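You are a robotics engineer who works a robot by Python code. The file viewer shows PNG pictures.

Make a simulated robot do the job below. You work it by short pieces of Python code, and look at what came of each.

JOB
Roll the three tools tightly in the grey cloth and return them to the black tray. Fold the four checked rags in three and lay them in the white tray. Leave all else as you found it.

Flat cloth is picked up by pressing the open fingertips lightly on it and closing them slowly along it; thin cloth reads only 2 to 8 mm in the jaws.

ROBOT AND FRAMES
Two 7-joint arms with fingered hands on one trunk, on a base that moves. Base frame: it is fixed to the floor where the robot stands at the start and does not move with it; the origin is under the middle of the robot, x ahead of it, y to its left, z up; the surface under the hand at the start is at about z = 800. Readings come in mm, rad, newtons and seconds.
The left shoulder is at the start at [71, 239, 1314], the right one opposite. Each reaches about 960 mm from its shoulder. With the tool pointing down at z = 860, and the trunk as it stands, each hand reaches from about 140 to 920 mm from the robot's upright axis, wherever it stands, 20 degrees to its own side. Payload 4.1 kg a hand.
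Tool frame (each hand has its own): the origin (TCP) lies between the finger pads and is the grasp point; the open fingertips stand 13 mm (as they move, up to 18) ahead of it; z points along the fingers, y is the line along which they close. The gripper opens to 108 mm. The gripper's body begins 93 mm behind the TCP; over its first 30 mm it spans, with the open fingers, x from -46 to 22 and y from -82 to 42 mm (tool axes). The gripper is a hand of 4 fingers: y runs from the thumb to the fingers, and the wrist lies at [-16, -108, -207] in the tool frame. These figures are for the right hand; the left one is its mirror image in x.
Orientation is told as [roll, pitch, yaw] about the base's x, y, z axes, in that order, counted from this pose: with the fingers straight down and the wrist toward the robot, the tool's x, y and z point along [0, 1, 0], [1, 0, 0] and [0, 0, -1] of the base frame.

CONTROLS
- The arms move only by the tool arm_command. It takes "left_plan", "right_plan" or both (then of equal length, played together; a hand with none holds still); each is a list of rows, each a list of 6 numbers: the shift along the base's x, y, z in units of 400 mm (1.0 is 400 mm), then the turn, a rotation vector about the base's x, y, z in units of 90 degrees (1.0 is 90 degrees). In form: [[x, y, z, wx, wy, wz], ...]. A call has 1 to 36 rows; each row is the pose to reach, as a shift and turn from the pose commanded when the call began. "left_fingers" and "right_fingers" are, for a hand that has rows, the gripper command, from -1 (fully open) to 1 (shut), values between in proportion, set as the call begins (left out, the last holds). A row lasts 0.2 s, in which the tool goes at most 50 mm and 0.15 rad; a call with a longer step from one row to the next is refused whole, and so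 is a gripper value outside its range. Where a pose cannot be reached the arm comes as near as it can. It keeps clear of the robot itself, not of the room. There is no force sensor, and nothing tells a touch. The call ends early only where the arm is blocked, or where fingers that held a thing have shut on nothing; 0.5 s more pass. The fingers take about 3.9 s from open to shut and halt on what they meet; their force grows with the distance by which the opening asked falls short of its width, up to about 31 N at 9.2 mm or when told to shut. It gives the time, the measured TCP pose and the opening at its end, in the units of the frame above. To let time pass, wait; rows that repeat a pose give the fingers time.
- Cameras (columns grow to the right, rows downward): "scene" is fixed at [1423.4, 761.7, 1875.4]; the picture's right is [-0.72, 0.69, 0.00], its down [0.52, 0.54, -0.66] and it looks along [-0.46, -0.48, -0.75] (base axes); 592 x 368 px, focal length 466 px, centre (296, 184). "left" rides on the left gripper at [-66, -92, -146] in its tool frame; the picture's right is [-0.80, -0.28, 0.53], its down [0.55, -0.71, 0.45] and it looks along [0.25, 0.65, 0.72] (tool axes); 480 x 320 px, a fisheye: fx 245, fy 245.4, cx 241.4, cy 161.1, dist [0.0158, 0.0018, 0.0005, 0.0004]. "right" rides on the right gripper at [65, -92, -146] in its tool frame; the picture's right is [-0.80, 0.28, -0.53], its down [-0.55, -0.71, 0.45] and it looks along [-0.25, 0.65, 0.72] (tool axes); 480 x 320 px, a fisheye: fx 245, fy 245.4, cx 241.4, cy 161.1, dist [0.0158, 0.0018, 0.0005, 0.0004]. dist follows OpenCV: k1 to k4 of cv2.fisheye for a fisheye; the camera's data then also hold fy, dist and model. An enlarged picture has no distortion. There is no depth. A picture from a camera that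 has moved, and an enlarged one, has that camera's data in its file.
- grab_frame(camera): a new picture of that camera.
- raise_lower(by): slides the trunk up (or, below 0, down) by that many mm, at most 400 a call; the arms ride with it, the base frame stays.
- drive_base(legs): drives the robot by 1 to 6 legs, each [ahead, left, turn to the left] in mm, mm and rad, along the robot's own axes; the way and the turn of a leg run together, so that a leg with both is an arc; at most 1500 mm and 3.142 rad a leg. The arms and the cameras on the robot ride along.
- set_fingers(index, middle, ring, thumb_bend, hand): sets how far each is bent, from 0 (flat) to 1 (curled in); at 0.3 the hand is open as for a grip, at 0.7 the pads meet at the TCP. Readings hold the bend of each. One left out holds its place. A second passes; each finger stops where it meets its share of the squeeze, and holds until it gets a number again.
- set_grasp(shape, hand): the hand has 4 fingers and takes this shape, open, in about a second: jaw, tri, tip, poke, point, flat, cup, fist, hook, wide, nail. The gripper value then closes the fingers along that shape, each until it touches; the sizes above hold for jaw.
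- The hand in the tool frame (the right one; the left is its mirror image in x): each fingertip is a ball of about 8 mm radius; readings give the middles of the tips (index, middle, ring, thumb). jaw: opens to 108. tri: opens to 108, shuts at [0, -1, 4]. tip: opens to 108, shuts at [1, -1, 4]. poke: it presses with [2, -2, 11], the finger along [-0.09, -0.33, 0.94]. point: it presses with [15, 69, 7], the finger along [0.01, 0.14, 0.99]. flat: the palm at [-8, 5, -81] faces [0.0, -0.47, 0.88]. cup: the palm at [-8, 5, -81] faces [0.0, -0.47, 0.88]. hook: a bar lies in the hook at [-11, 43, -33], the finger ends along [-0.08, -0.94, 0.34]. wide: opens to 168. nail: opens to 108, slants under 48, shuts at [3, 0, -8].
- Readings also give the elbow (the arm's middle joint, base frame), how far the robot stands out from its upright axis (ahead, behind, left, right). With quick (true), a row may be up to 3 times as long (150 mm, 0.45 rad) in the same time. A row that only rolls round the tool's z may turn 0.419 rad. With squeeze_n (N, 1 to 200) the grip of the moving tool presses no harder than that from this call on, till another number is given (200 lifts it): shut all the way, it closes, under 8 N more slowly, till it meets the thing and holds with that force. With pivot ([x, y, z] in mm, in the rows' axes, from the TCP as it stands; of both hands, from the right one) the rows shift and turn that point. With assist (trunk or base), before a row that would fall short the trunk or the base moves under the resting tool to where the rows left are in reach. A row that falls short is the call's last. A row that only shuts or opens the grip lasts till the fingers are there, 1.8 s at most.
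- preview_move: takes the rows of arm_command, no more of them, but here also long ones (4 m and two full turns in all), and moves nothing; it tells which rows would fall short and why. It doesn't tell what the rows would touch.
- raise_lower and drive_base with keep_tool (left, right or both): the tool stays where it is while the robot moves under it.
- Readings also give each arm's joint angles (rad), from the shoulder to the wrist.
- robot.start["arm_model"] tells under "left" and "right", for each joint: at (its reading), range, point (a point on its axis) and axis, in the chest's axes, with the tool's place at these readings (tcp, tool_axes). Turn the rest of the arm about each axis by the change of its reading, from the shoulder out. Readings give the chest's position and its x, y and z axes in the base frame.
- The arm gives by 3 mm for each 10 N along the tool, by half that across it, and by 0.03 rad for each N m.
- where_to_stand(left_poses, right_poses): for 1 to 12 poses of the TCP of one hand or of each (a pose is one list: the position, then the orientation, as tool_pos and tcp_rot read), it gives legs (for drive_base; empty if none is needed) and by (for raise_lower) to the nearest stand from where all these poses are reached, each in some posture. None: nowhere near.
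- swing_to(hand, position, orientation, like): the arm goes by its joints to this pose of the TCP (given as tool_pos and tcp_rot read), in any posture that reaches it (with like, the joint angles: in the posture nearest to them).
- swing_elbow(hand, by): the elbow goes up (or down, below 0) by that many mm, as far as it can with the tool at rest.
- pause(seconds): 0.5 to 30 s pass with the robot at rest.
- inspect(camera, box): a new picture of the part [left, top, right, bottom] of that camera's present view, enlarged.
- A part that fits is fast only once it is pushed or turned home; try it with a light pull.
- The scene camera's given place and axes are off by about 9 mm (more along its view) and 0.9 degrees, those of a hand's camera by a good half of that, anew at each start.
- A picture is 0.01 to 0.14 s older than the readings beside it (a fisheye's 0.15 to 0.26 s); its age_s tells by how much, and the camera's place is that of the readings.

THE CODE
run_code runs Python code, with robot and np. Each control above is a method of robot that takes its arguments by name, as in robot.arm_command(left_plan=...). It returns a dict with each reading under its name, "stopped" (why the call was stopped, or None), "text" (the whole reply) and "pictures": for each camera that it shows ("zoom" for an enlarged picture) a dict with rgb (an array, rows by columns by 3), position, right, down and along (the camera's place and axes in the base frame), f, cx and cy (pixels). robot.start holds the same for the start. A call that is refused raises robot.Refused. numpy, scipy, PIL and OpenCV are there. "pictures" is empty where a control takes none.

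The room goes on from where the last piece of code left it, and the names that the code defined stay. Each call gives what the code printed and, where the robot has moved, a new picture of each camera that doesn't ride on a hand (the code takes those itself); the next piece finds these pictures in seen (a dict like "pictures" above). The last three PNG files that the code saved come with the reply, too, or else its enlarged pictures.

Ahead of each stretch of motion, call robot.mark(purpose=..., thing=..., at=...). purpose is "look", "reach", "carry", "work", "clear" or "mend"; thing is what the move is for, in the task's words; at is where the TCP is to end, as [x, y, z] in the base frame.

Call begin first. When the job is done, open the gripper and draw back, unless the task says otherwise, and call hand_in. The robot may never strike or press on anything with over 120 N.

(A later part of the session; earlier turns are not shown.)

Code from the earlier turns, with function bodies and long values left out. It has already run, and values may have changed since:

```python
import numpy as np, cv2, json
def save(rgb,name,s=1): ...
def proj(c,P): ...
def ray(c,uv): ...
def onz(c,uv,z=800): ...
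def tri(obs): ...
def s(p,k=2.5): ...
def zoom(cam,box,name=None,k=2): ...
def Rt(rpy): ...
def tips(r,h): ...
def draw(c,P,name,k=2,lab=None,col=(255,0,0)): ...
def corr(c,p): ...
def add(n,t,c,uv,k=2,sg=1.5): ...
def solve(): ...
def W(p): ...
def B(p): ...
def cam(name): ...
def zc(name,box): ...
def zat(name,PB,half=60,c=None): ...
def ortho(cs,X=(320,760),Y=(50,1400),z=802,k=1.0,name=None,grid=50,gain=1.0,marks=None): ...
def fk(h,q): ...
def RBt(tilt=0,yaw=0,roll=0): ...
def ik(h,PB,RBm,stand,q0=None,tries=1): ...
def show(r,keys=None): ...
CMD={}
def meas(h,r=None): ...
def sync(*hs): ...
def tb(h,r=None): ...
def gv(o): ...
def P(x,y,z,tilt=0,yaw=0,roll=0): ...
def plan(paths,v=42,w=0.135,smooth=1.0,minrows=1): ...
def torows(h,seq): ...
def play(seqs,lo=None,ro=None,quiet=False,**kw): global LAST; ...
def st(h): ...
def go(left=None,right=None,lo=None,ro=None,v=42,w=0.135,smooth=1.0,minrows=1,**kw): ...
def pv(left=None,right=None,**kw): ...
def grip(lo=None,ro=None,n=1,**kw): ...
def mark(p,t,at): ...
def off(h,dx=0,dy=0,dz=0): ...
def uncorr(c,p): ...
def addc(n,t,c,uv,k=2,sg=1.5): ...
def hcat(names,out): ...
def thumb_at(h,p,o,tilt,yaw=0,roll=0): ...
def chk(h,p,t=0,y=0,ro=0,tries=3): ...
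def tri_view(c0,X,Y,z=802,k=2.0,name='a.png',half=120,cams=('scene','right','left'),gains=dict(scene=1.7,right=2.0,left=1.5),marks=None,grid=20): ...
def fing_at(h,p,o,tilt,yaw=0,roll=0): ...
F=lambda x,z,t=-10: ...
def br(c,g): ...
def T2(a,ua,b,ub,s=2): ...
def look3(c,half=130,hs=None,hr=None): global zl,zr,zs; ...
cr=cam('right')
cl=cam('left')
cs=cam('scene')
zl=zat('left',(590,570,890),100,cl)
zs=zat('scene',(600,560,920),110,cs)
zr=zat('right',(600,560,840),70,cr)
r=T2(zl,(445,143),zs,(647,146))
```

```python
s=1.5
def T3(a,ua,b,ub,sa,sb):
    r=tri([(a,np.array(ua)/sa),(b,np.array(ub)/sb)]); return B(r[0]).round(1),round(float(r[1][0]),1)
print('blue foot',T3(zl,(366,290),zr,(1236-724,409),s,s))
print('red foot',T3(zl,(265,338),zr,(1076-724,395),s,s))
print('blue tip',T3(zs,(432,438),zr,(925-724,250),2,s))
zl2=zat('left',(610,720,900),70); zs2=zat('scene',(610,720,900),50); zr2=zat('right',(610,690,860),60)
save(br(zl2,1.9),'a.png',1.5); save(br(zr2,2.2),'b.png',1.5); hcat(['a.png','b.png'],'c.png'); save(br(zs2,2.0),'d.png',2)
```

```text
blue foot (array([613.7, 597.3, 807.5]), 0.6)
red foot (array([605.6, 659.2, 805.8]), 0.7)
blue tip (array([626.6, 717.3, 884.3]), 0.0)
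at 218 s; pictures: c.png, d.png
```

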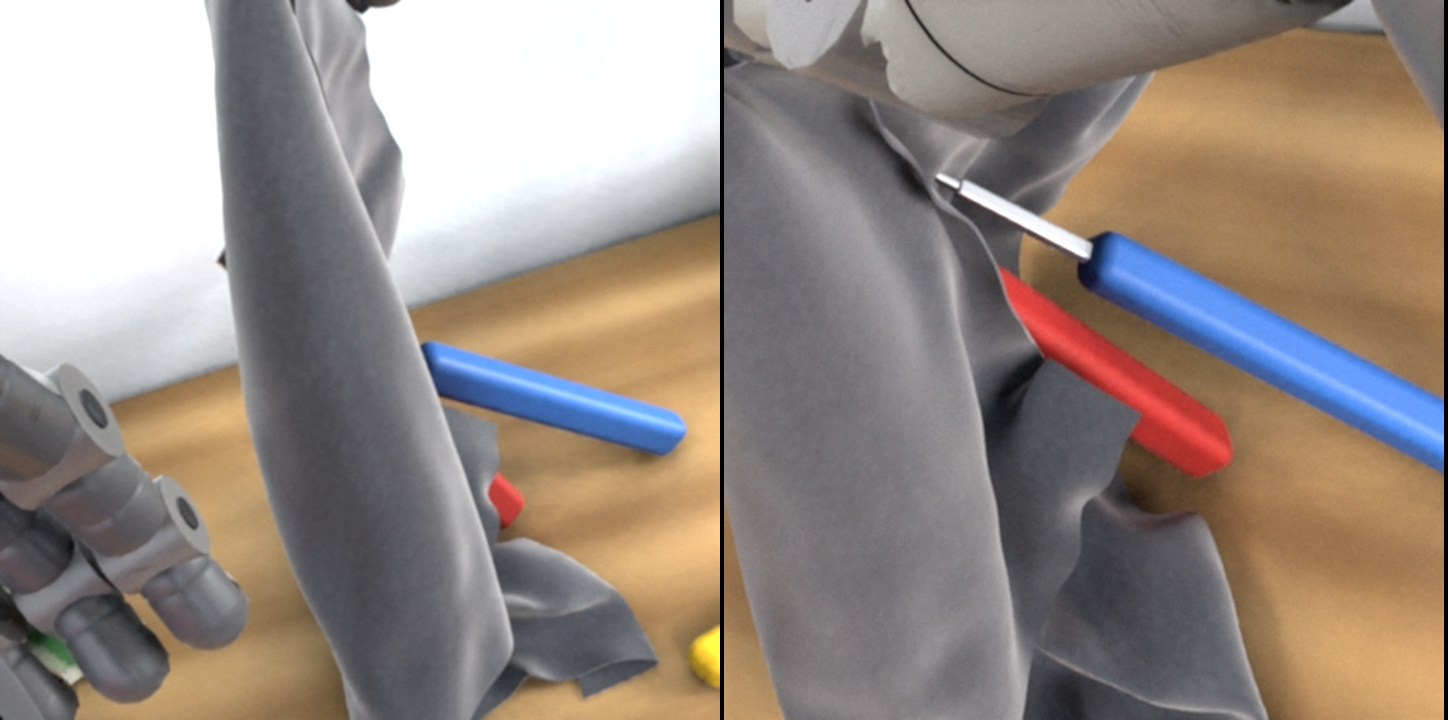

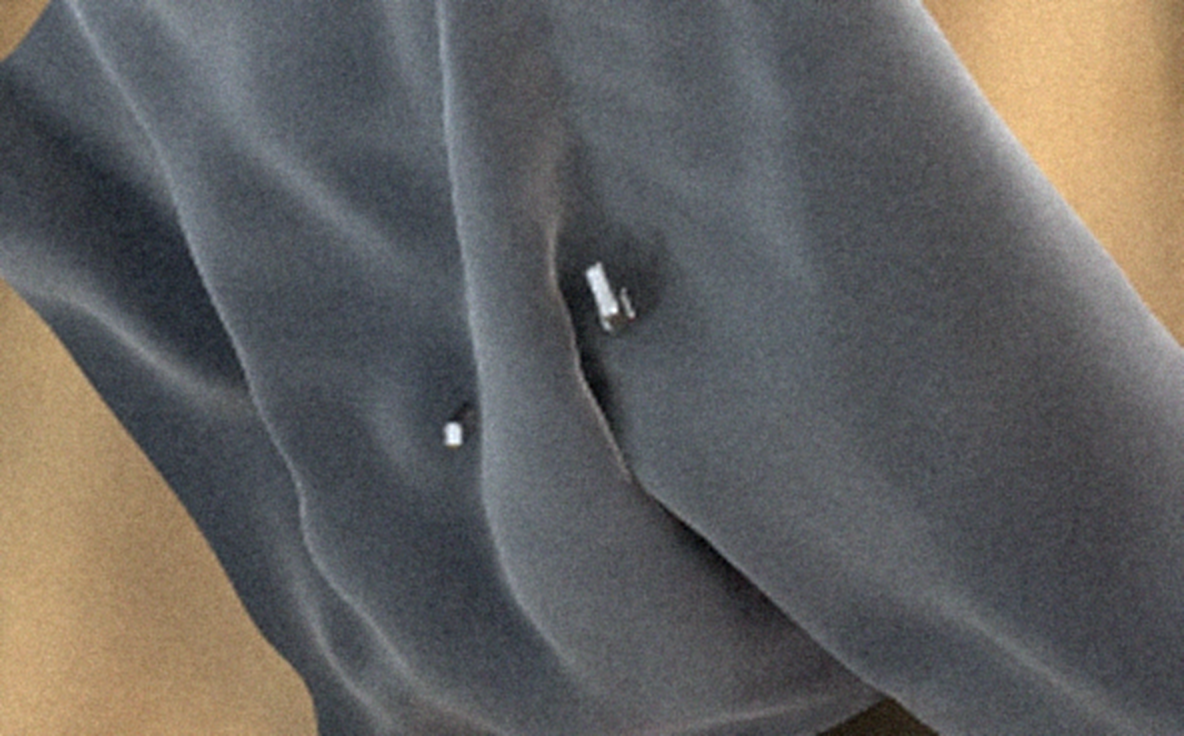

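```python
mark('mend','three tools',(600,660,880))
go(left=[P(440,830,960,0,0,-30),P(430,850,970,0,0,-30)],right=[P(602,700,950,0,0,50),P(600,660,880,0,0,48)],v=[18,16])
look3((600,630,820),120)
```

```text
t220.9 left [430.5 850.8 969.6] err [ 0.5  0.8 -0.4] tilt 0.1 yaw -0.1 roll -30.3 open 55.5 tips [[465.7, 841.8, 971.2], [466.4, 857.3, 961.4], [466.5, 875.2, 955.5], [394.9, 853.2, 964.9]]
t220.9 right [600.2 660.4 880.4] err [0.2 0.4 0.4] tilt -0.1 yaw -0.4 roll 48.2 open 0.0 tips [[605.0, 669.5, 884.3], [602.2, 657.8, 870.9], [600.3, 642.4, 860.3], [593.9, 664.4, 878.1]]
at 221 s; pictures: scene, c.png, d.png
```

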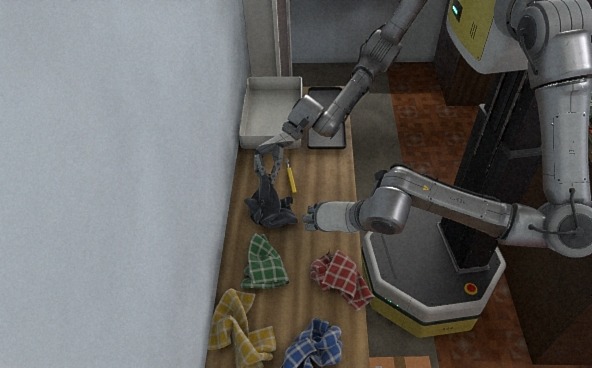

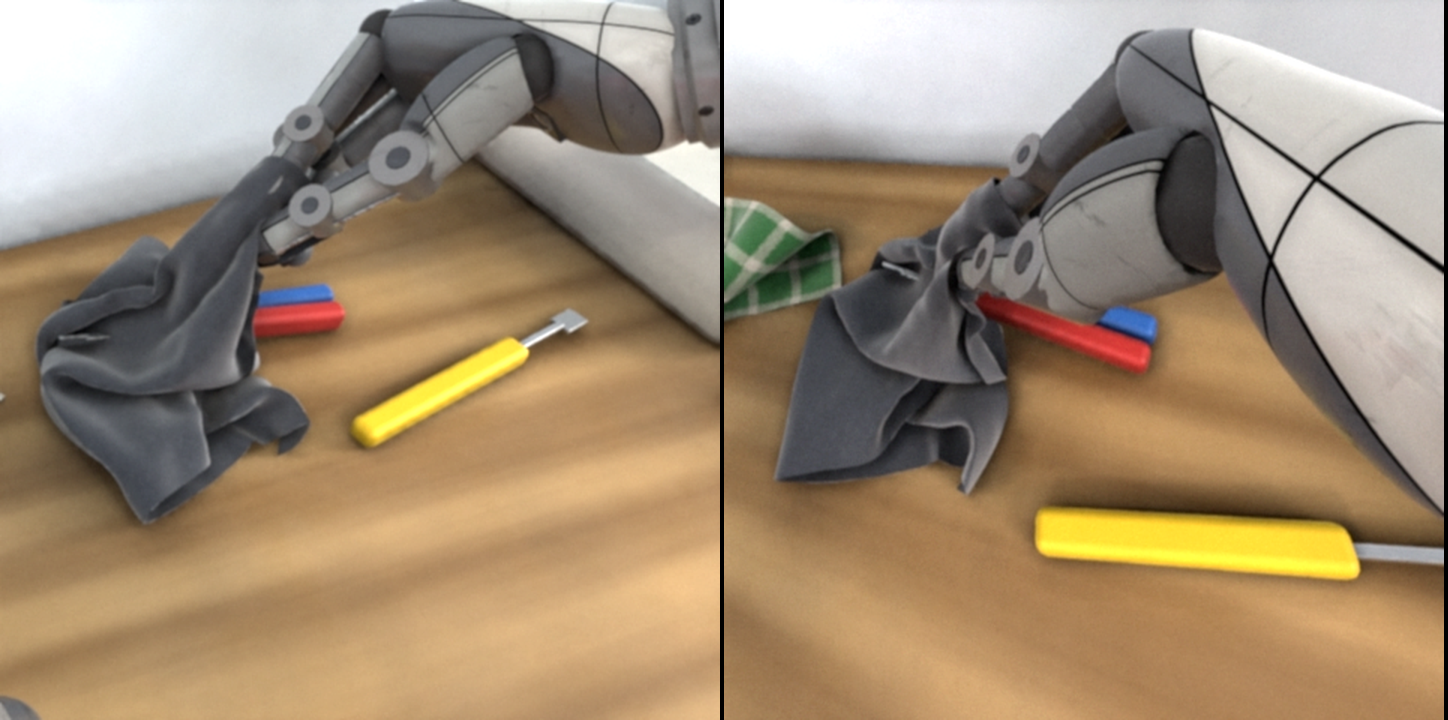

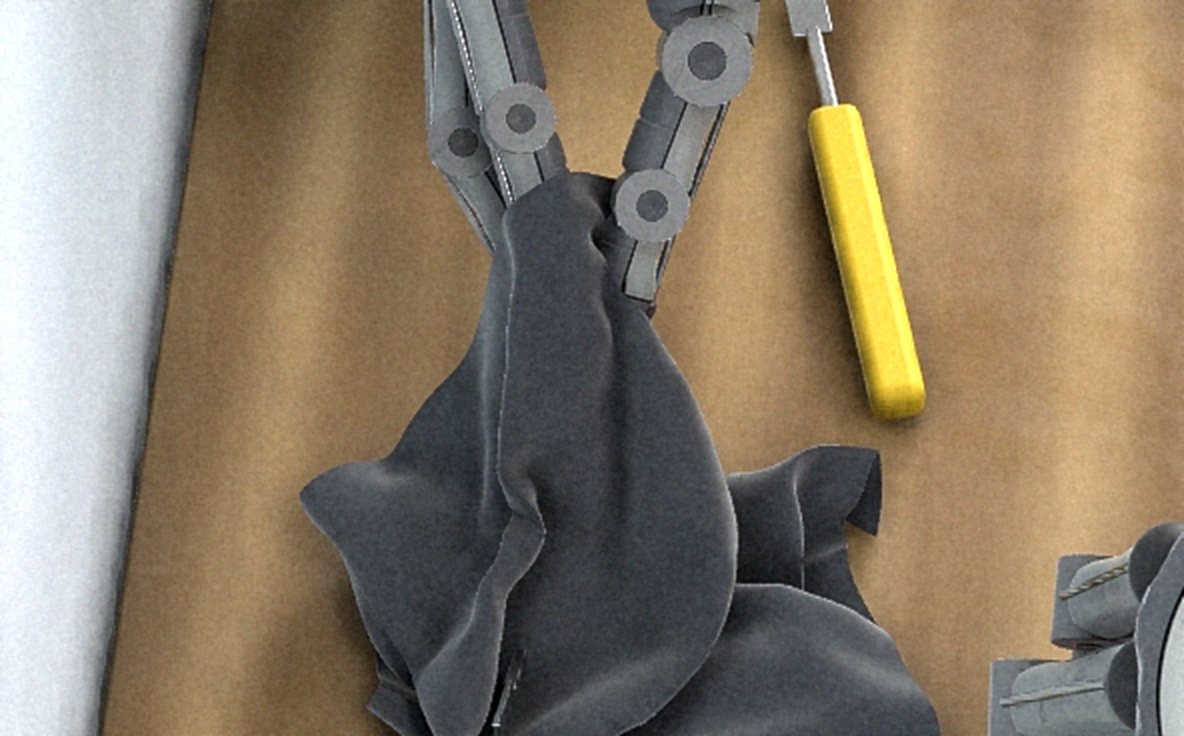

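```python
print('blue foot',T3(zl,(330,292),zr,(1154-724,327),s,s),'red foot',T3(zl,(341,315),zr,(1147-724,357),s,s),'red tip',T3(zl,(60,340),zr,(882-724,264),s,s))
mark('mend','grey cloth',(585,835,853))
go(left=[P(400,880,990,0,0,-30),P(385,900,1000,0,0,-30)],right=[P(598,750,872,0,0,46),P(585,835,853,0,0,42)],v=[25,20])
look3((600,730,820),120)
```

```text
blue foot (array([615.3, 601.6, 809.5]), 0.8) red foot (array([601.4, 603.5, 806.4]), 1.4) red tip (array([621.5, 751.8, 819.8]), 0.6)
t224.2 left [384.9 900.6 999.6] err [-0.1  0.6 -0.4] tilt 0.1 yaw -0.1 roll -30.2 open 55.5 tips [[420.1, 891.6, 1001.2], [420.8, 907.1, 991.5], [420.8, 925.1, 985.5], [349.3, 903.1, 994.9]]
t224.2 right [584.8 835.9 852.6] err [-0.2  0.9 -0.4] tilt -0.4 yaw -0.3 roll 42.0 open 0.0 tips [[589.8, 845.3, 855.0], [586.8, 832.3, 843.4], [584.9, 815.8, 834.5], [578.5, 839.6, 849.9]]
at 224 s; pictures: scene, c.png, d.png
```

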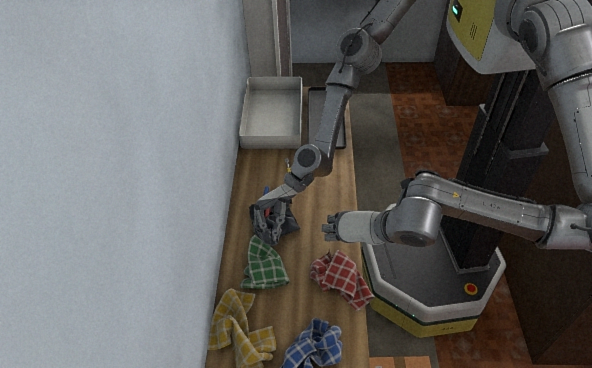

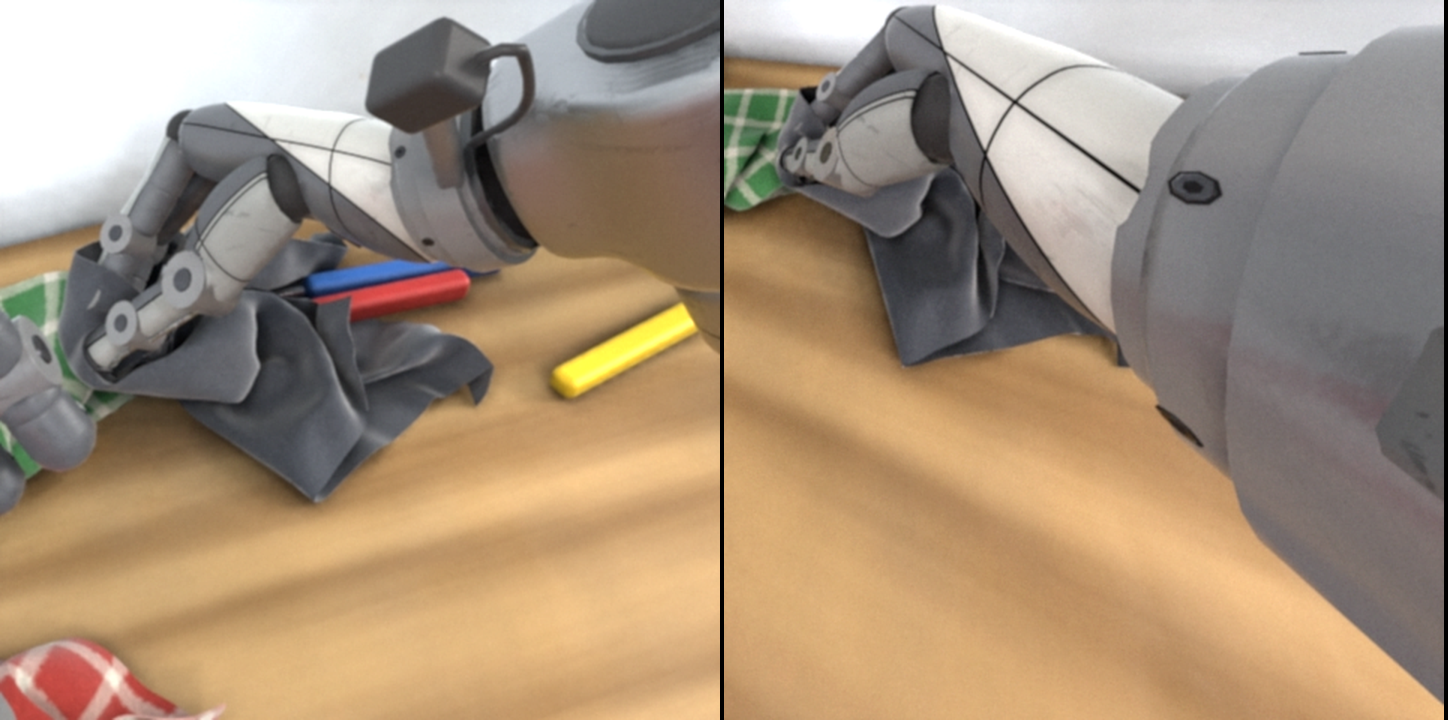

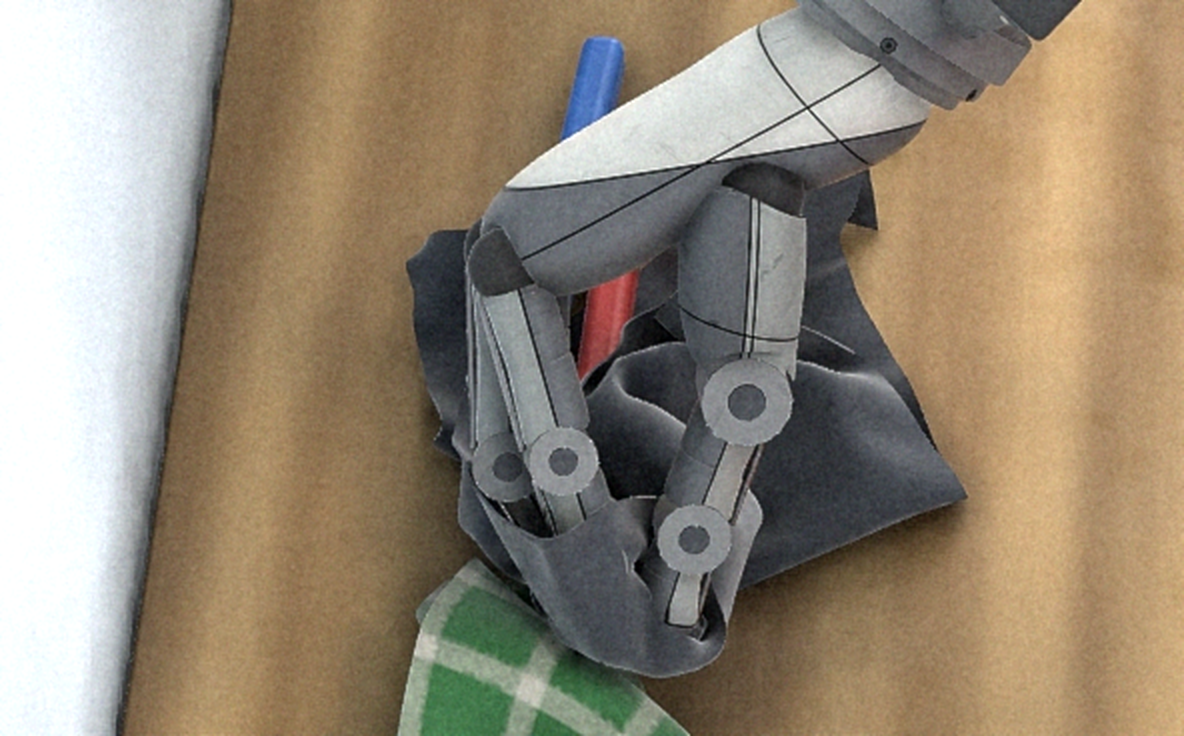

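```python
go(left=[P(380,935,1005,0,0,-30)],right=[P(572,885,851,0,0,40)],v=25)
look3((600,760,820),120)
```

```text
t226.2 left [ 380.8  929.4 1004.4] err [ 0.8 -5.6 -0.6] tilt 0.1 yaw -0.1 roll -30.2 open 55.5 tips [[416.0, 920.3, 1006.0], [416.7, 935.9, 996.3], [416.7, 953.8, 990.3], [345.2, 931.8, 999.7]]
t226.2 right [579.3 858.4 852.3] err [  7.3 -26.6   1.3] tilt -0.1 yaw -0.3 roll 41.1 open 0.0 tips [[583.6, 868.1, 854.0], [581.3, 854.6, 843.2], [579.5, 838.0, 834.6], [573.0, 862.0, 849.5]]
at 227 s; pictures: scene, c.png, d.png
```

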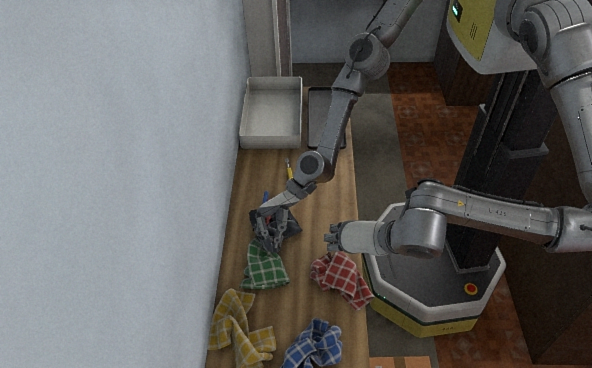

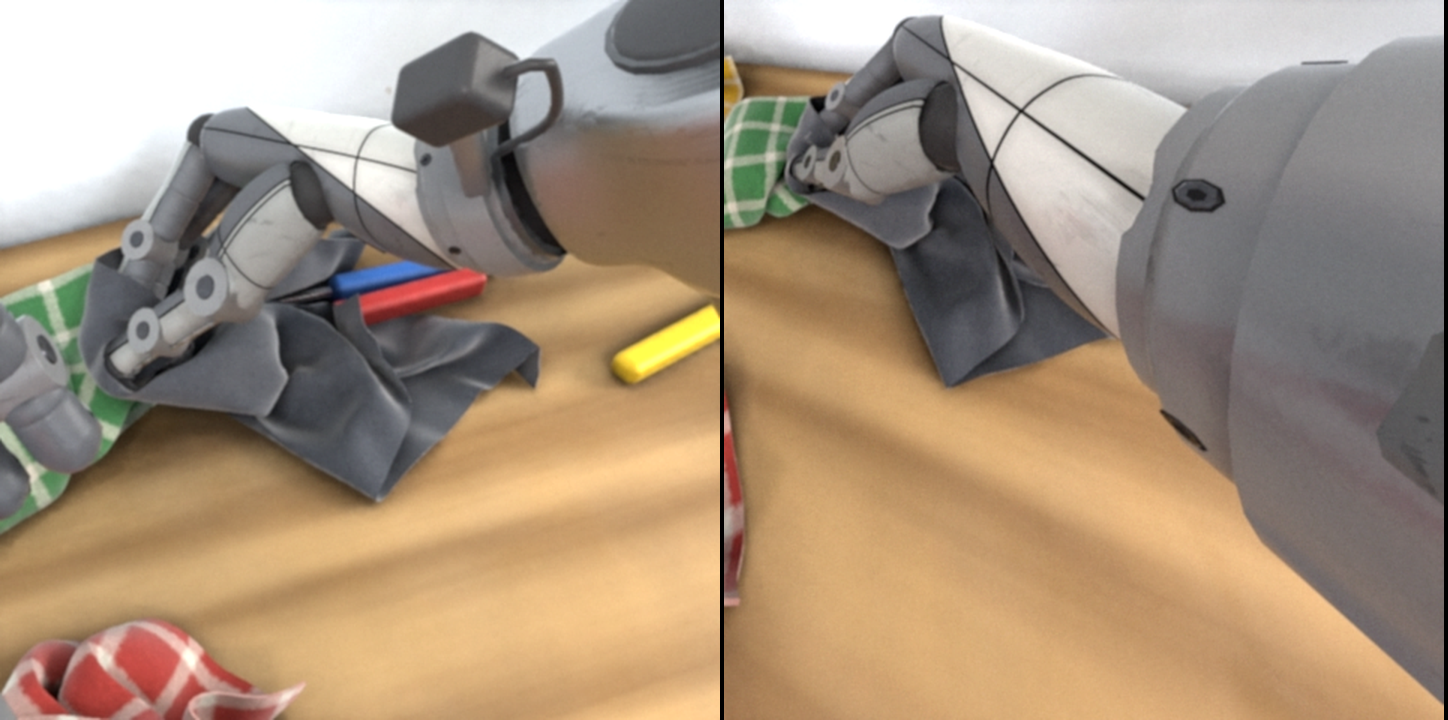

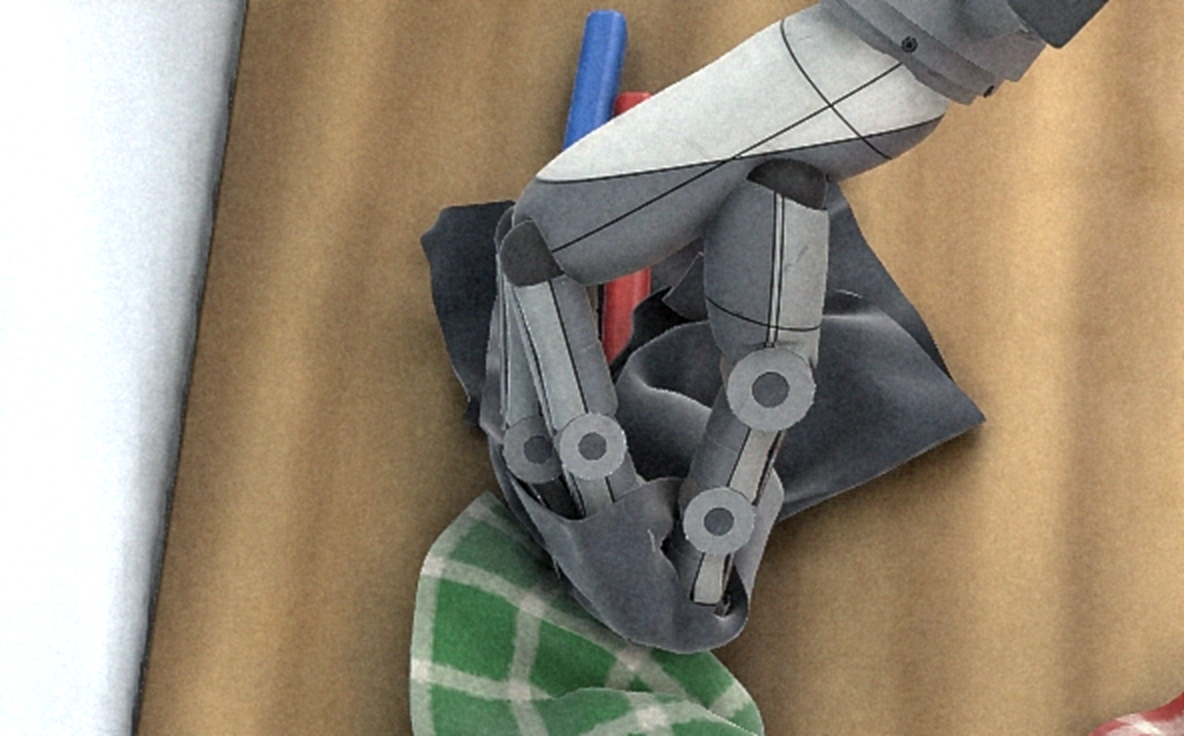

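```python
sync('left','right'); print(CMD['right'][0],CMD['left'][0])
chk('right',(612,660,815),0,0,0); chk('right',(535,815,835),0,0,25)
mark('mend','grey cloth',(535,815,838))
go(right=[P(550,835,850,0,0,35),P(532,815,838,0,0,25)],v=20)
grip(ro=36,n=1)
mark('mend','three tools',(600,640,900))
go(right=[P(535,800,880,0,0,25),P(560,720,915,0,0,20),P(590,630,900,0,0,10)],ro=52,v=[25,42,42])
look3((580,740,810),130)
```

```text
[579.33 858.36 852.3 ] [ 380.78  929.35 1004.4 ]
   right (612, 660, 815) 0 0 0 [ 1.06  0.05 -1.83  0.98  0.51 -1.02  1.95] err 0.0 margin 0.45 elbow [ 403.  367. 1193.] wrist [ 504.  644. 1022.]
   right (535, 815, 835) 0 0 25 [ 0.98 -0.13 -1.78  0.86  0.21 -0.8   2.34] err 0.0 margin 0.27 elbow [ 354.  417. 1165.] wrist [ 427.  713. 1016.]
t229.2 right [532.  815.  838.4] err [0.  0.  0.4] tilt 0.1 yaw 0.4 roll 24.9 open 0.0 tips [[536.9, 825.2, 838.1], [534.1, 808.9, 830.7], [532.5, 790.5, 827.0], [525.7, 817.7, 834.7]]
t230.4 right [532.  814.9 838.4] err [ 0.  -0.1  0.4] tilt 0.1 yaw 0.4 roll 24.8 open 37.2 tips [[558.3, 823.8, 838.0], [558.2, 807.7, 830.1], [558.4, 789.6, 826.4], [504.0, 813.9, 835.3]]
t232.5 right [589.1 629.5 900.5] err [-0.9 -0.5  0.5] tilt -0.2 yaw 0.2 roll 10.1 open 50.4 tips [[623.2, 637.9, 898.5], [622.5, 620.8, 894.4], [623.7, 602.0, 895.0], [555.5, 626.4, 897.2]]
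at 232 s; pictures: scene, c.png, d.png
```

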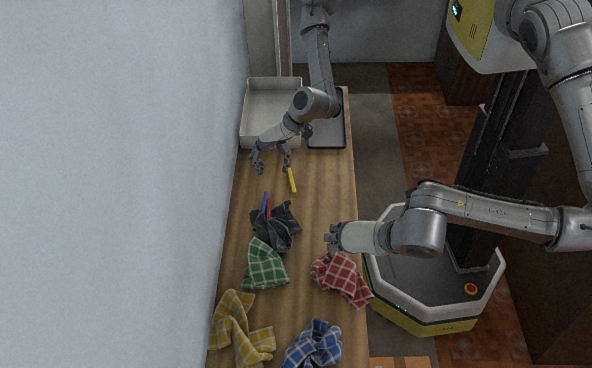

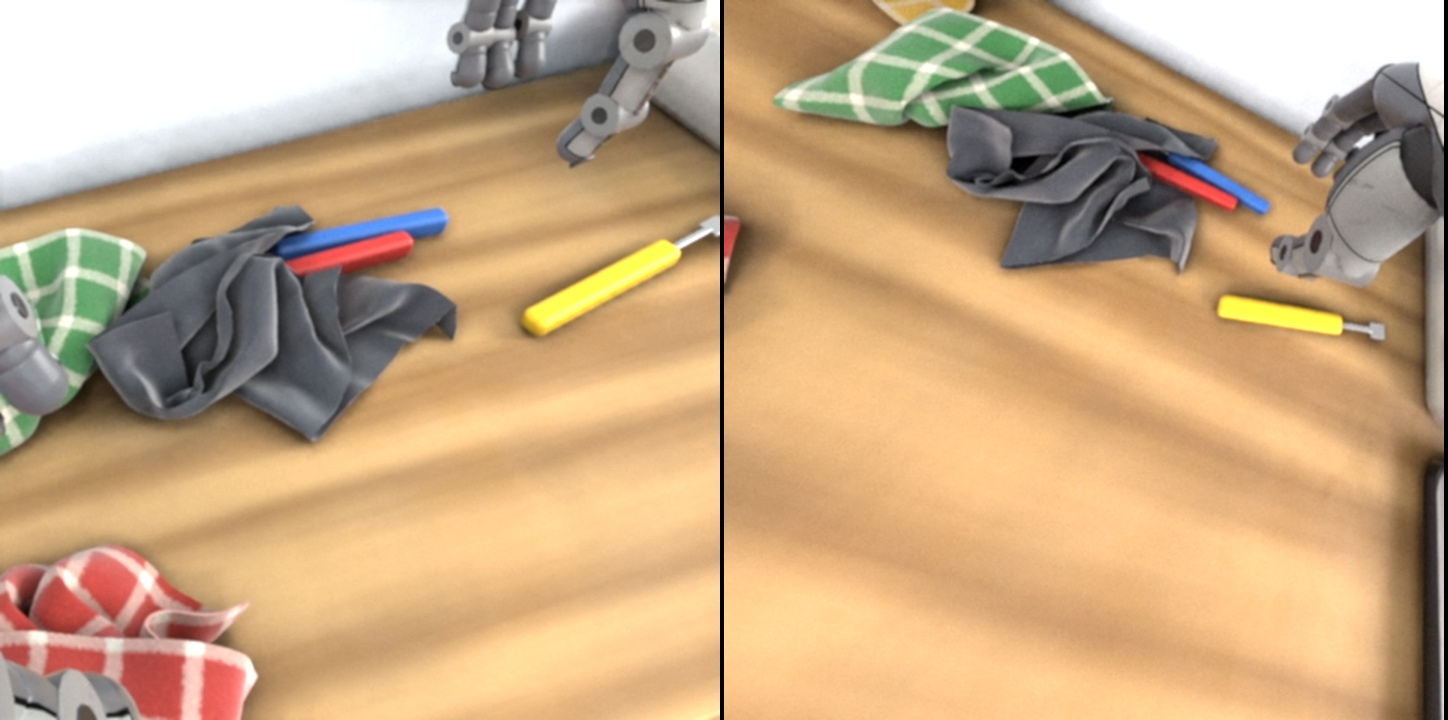

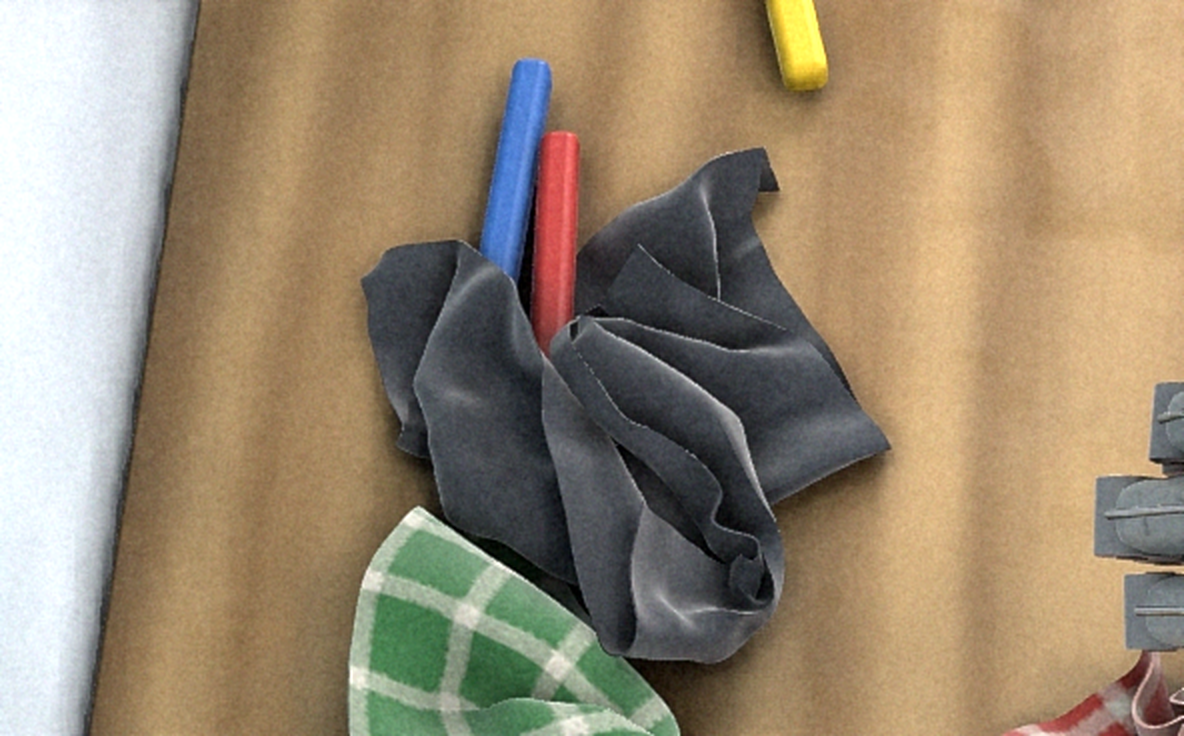

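```python
o=tri_view([580,730],(480,680),(560,880),z=812,k=2.0,half=120)
zl2=zat('left',(555,815,825),40); zs2=zat('scene',(555,815,825),35); zr2=zat('right',(555,815,825),40)
save(br(zl2,1.9),'b.png',1.5); save(br(zr2,2.2),'c.png',1.5); hcat(['b.png','c.png'],'e.png'); save(br(zs2,2.0),'d.png',2)
```

```text
at 232 s; pictures: a.png, e.png, d.png
```

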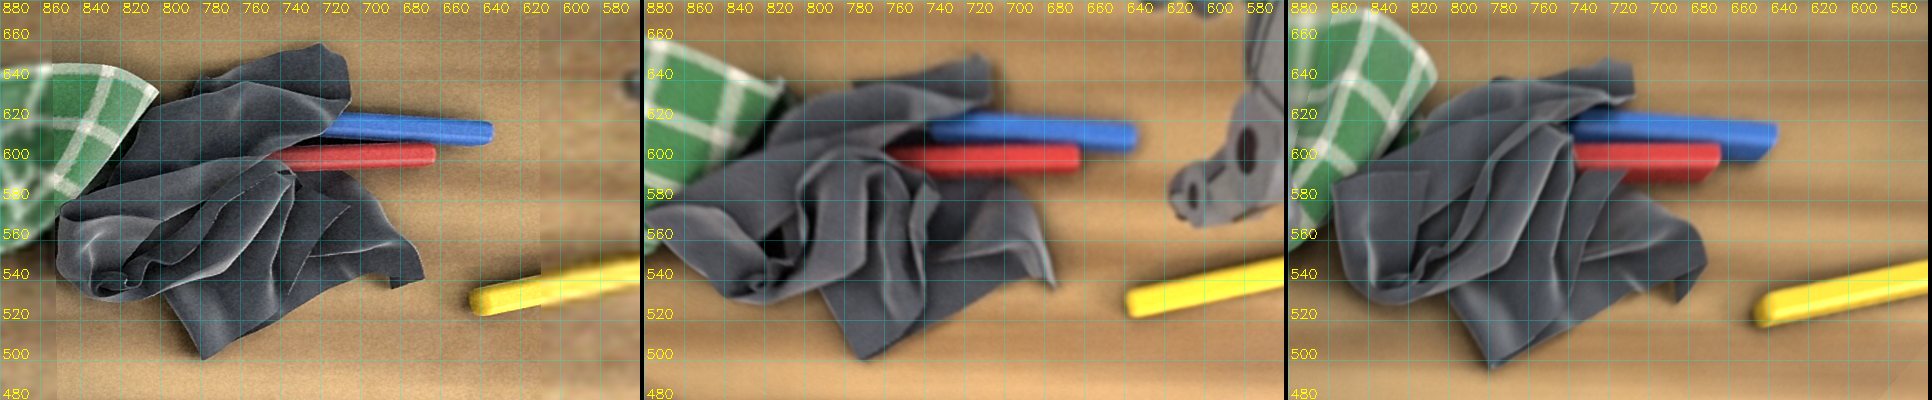

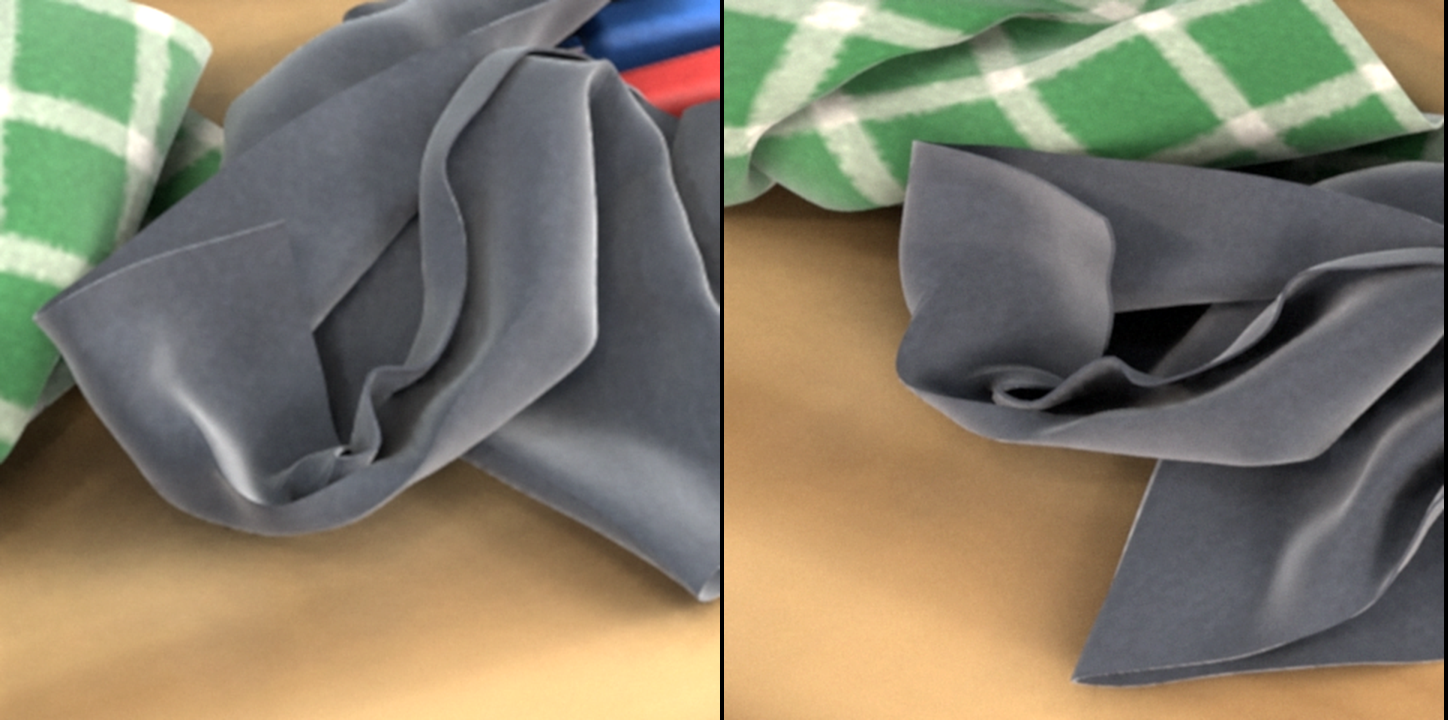

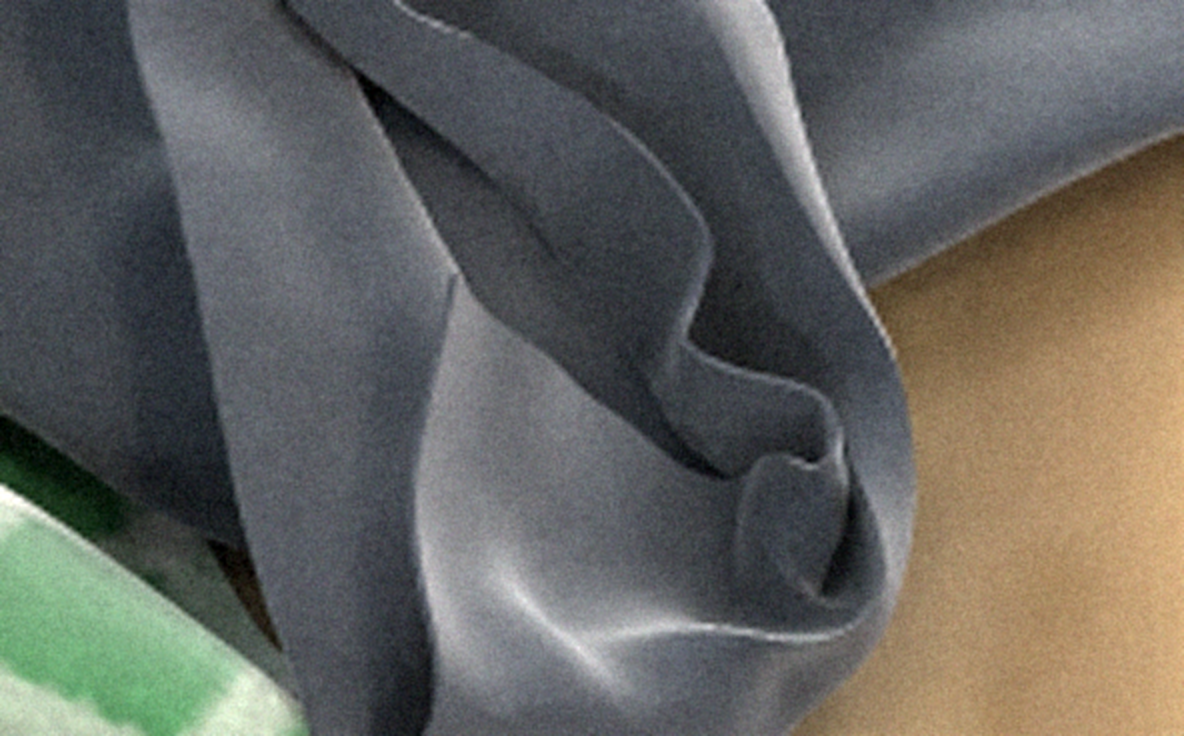

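```python
print('C',T3(zl2,(285,222),zr2,(1108-724,220),s,s),T3(zl2,(285,222),zs2,(455,275),s,2))
print('F',T3(zl2,(35,317),zr2,(913-724,142),s,s))
print('mid edge',T3(zl2,(310,330),zr2,(1110-724,310),s,s))
print('base',T3(zl2,(342,452),zs2,(765,457),s,2))
print('ridge',T3(zl2,(160,350),zs2,(510,580),s,2))
print('band low',T3(zl2,(415,213),zr2,(1280-724,300),s,s), T3(zl2,(415,213),zs2,(355,70),s,2))
print('blue end',T3(zl,(445,219),zs,(532,64),s,2),'red end',T3(zl,(410,242),zs,(560,136),s,2))
zl3=zat('left',(610,690,815),60); zs3=zat('scene',(610,690,815),50); zr3=zat('right',(610,690,815),60)
save(br(zl3,1.7),'b.png',1.5); save(br(zr3,2.0),'c.png',1.5); hcat(['b.png','c.png'],'e.png'); save(br(zs3,1.8),'d.png',2)
```

```text
C (array([566.9, 821. , 842.2]), 0.6) (array([566.6, 821.1, 844. ]), 0.7)
F (array([566.9, 863.8, 834.7]), 1.1)
mid edge (array([557.4, 818.7, 823.5]), 1.7)
base (array([541.3, 819.7, 814.3]), 1.3)
ridge (array([560.8, 843.8, 829.4]), 2.3)
band low (array([572.4, 794.1, 828.4]), 1.4) (array([577.4, 790.7, 827.1]), 3.0)
blue end (array([614.3, 631.7, 806.1]), 1.0) red end (array([603.5, 661. , 806.9]), 0.9)
at 232 s; pictures: e.png, d.png
```

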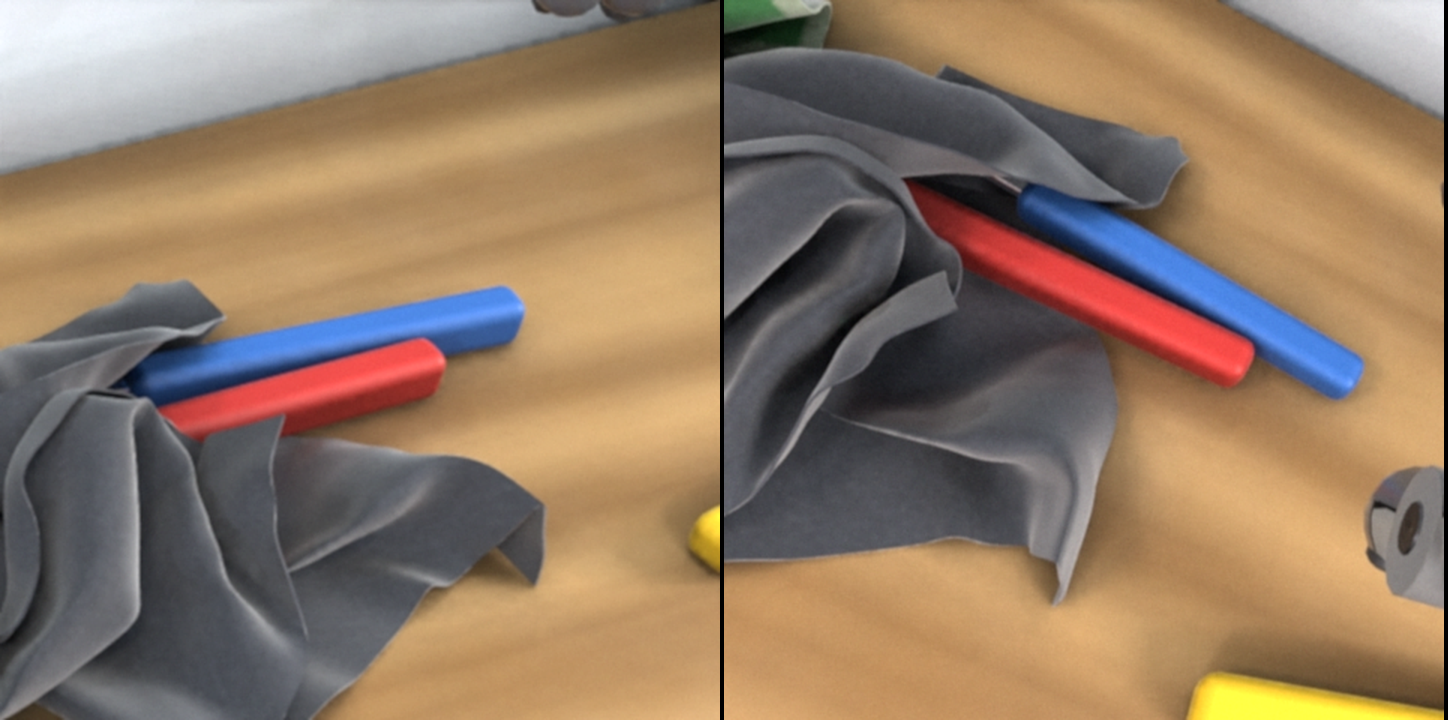

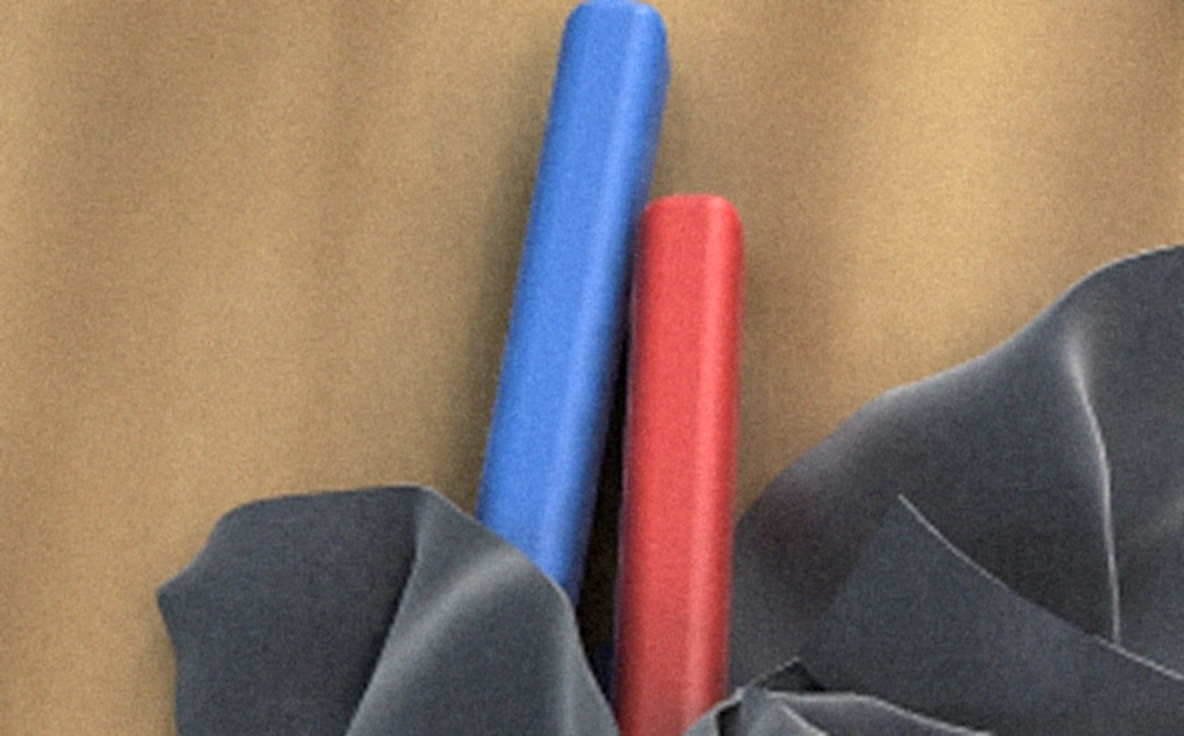

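```python
mark('mend','grey cloth',(564,830,840))
go(left=[P(500,865,915,0,0,-18),P(563,833,875,0,0,-10),P(564,830,840,0,0,-10)],lo=24,v=[45,35,20])
zl2=zat('left',(564,828,835),40); zr2=zat('right',(564,828,835),40)
save(br(zl2,1.9),'b.png',1.5); save(br(zr2,2.2),'c.png',1.5); hcat(['b.png','c.png'],'e.png')
```

```text
t234.8 left [564.1 829.6 839.9] err [ 0.1 -0.4 -0.1] tilt -0.0 yaw 0.0 roll -10.1 open 25.5 tips [[582.3, 821.5, 837.0], [584.3, 838.9, 834.5], [584.2, 856.7, 834.0], [542.4, 829.6, 835.8]]
at 235 s; pictures: scene, e.png
```

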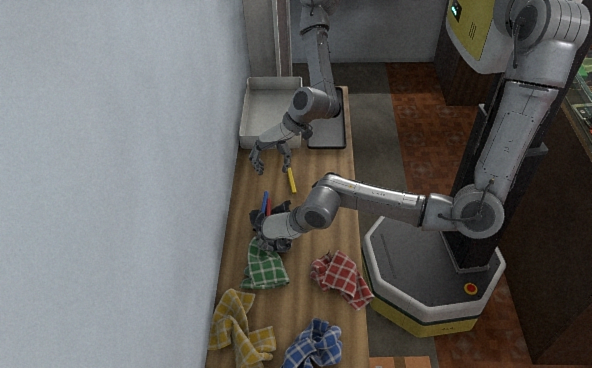

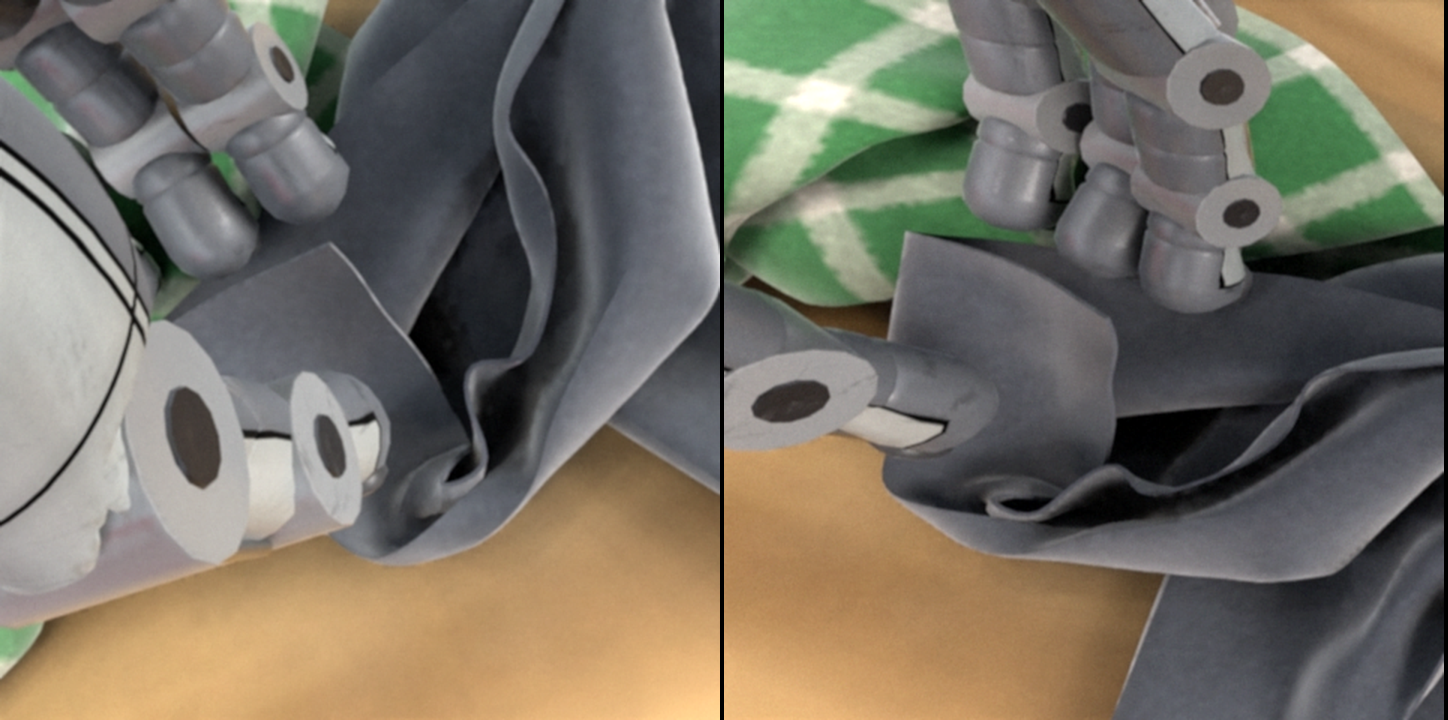

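```python
go(left=[P(563,832,837.5,0,0,-10)],lo=0,minrows=6,squeeze_n=20)
grip(lo=0,n=1)
zl2=zat('left',(564,828,835),40); zr2=zat('right',(564,828,835),40)
save(br(zl2,1.9),'b.png',1.5); save(br(zr2,2.2),'c.png',1.5); hcat(['b.png','c.png'],'e.png')
```

```text
t238.1 left [563.3 832.  837.4] err [ 0.3 -0.  -0.1] tilt -0.0 yaw 0.0 roll -10.1 open 0.0 tips [[564.8, 820.9, 835.5], [565.7, 839.8, 830.3], [564.0, 859.9, 832.0], [555.9, 830.0, 833.1]]
t238.8 left [563.2 832.2 837.2] err [ 0.2  0.2 -0.3] tilt -0.0 yaw 0.0 roll -10.1 open 0.0 tips [[564.7, 821.1, 835.3], [565.6, 840.0, 830.1], [563.9, 860.1, 831.8], [555.8, 830.2, 832.9]]
at 239 s; pictures: scene, e.png
```

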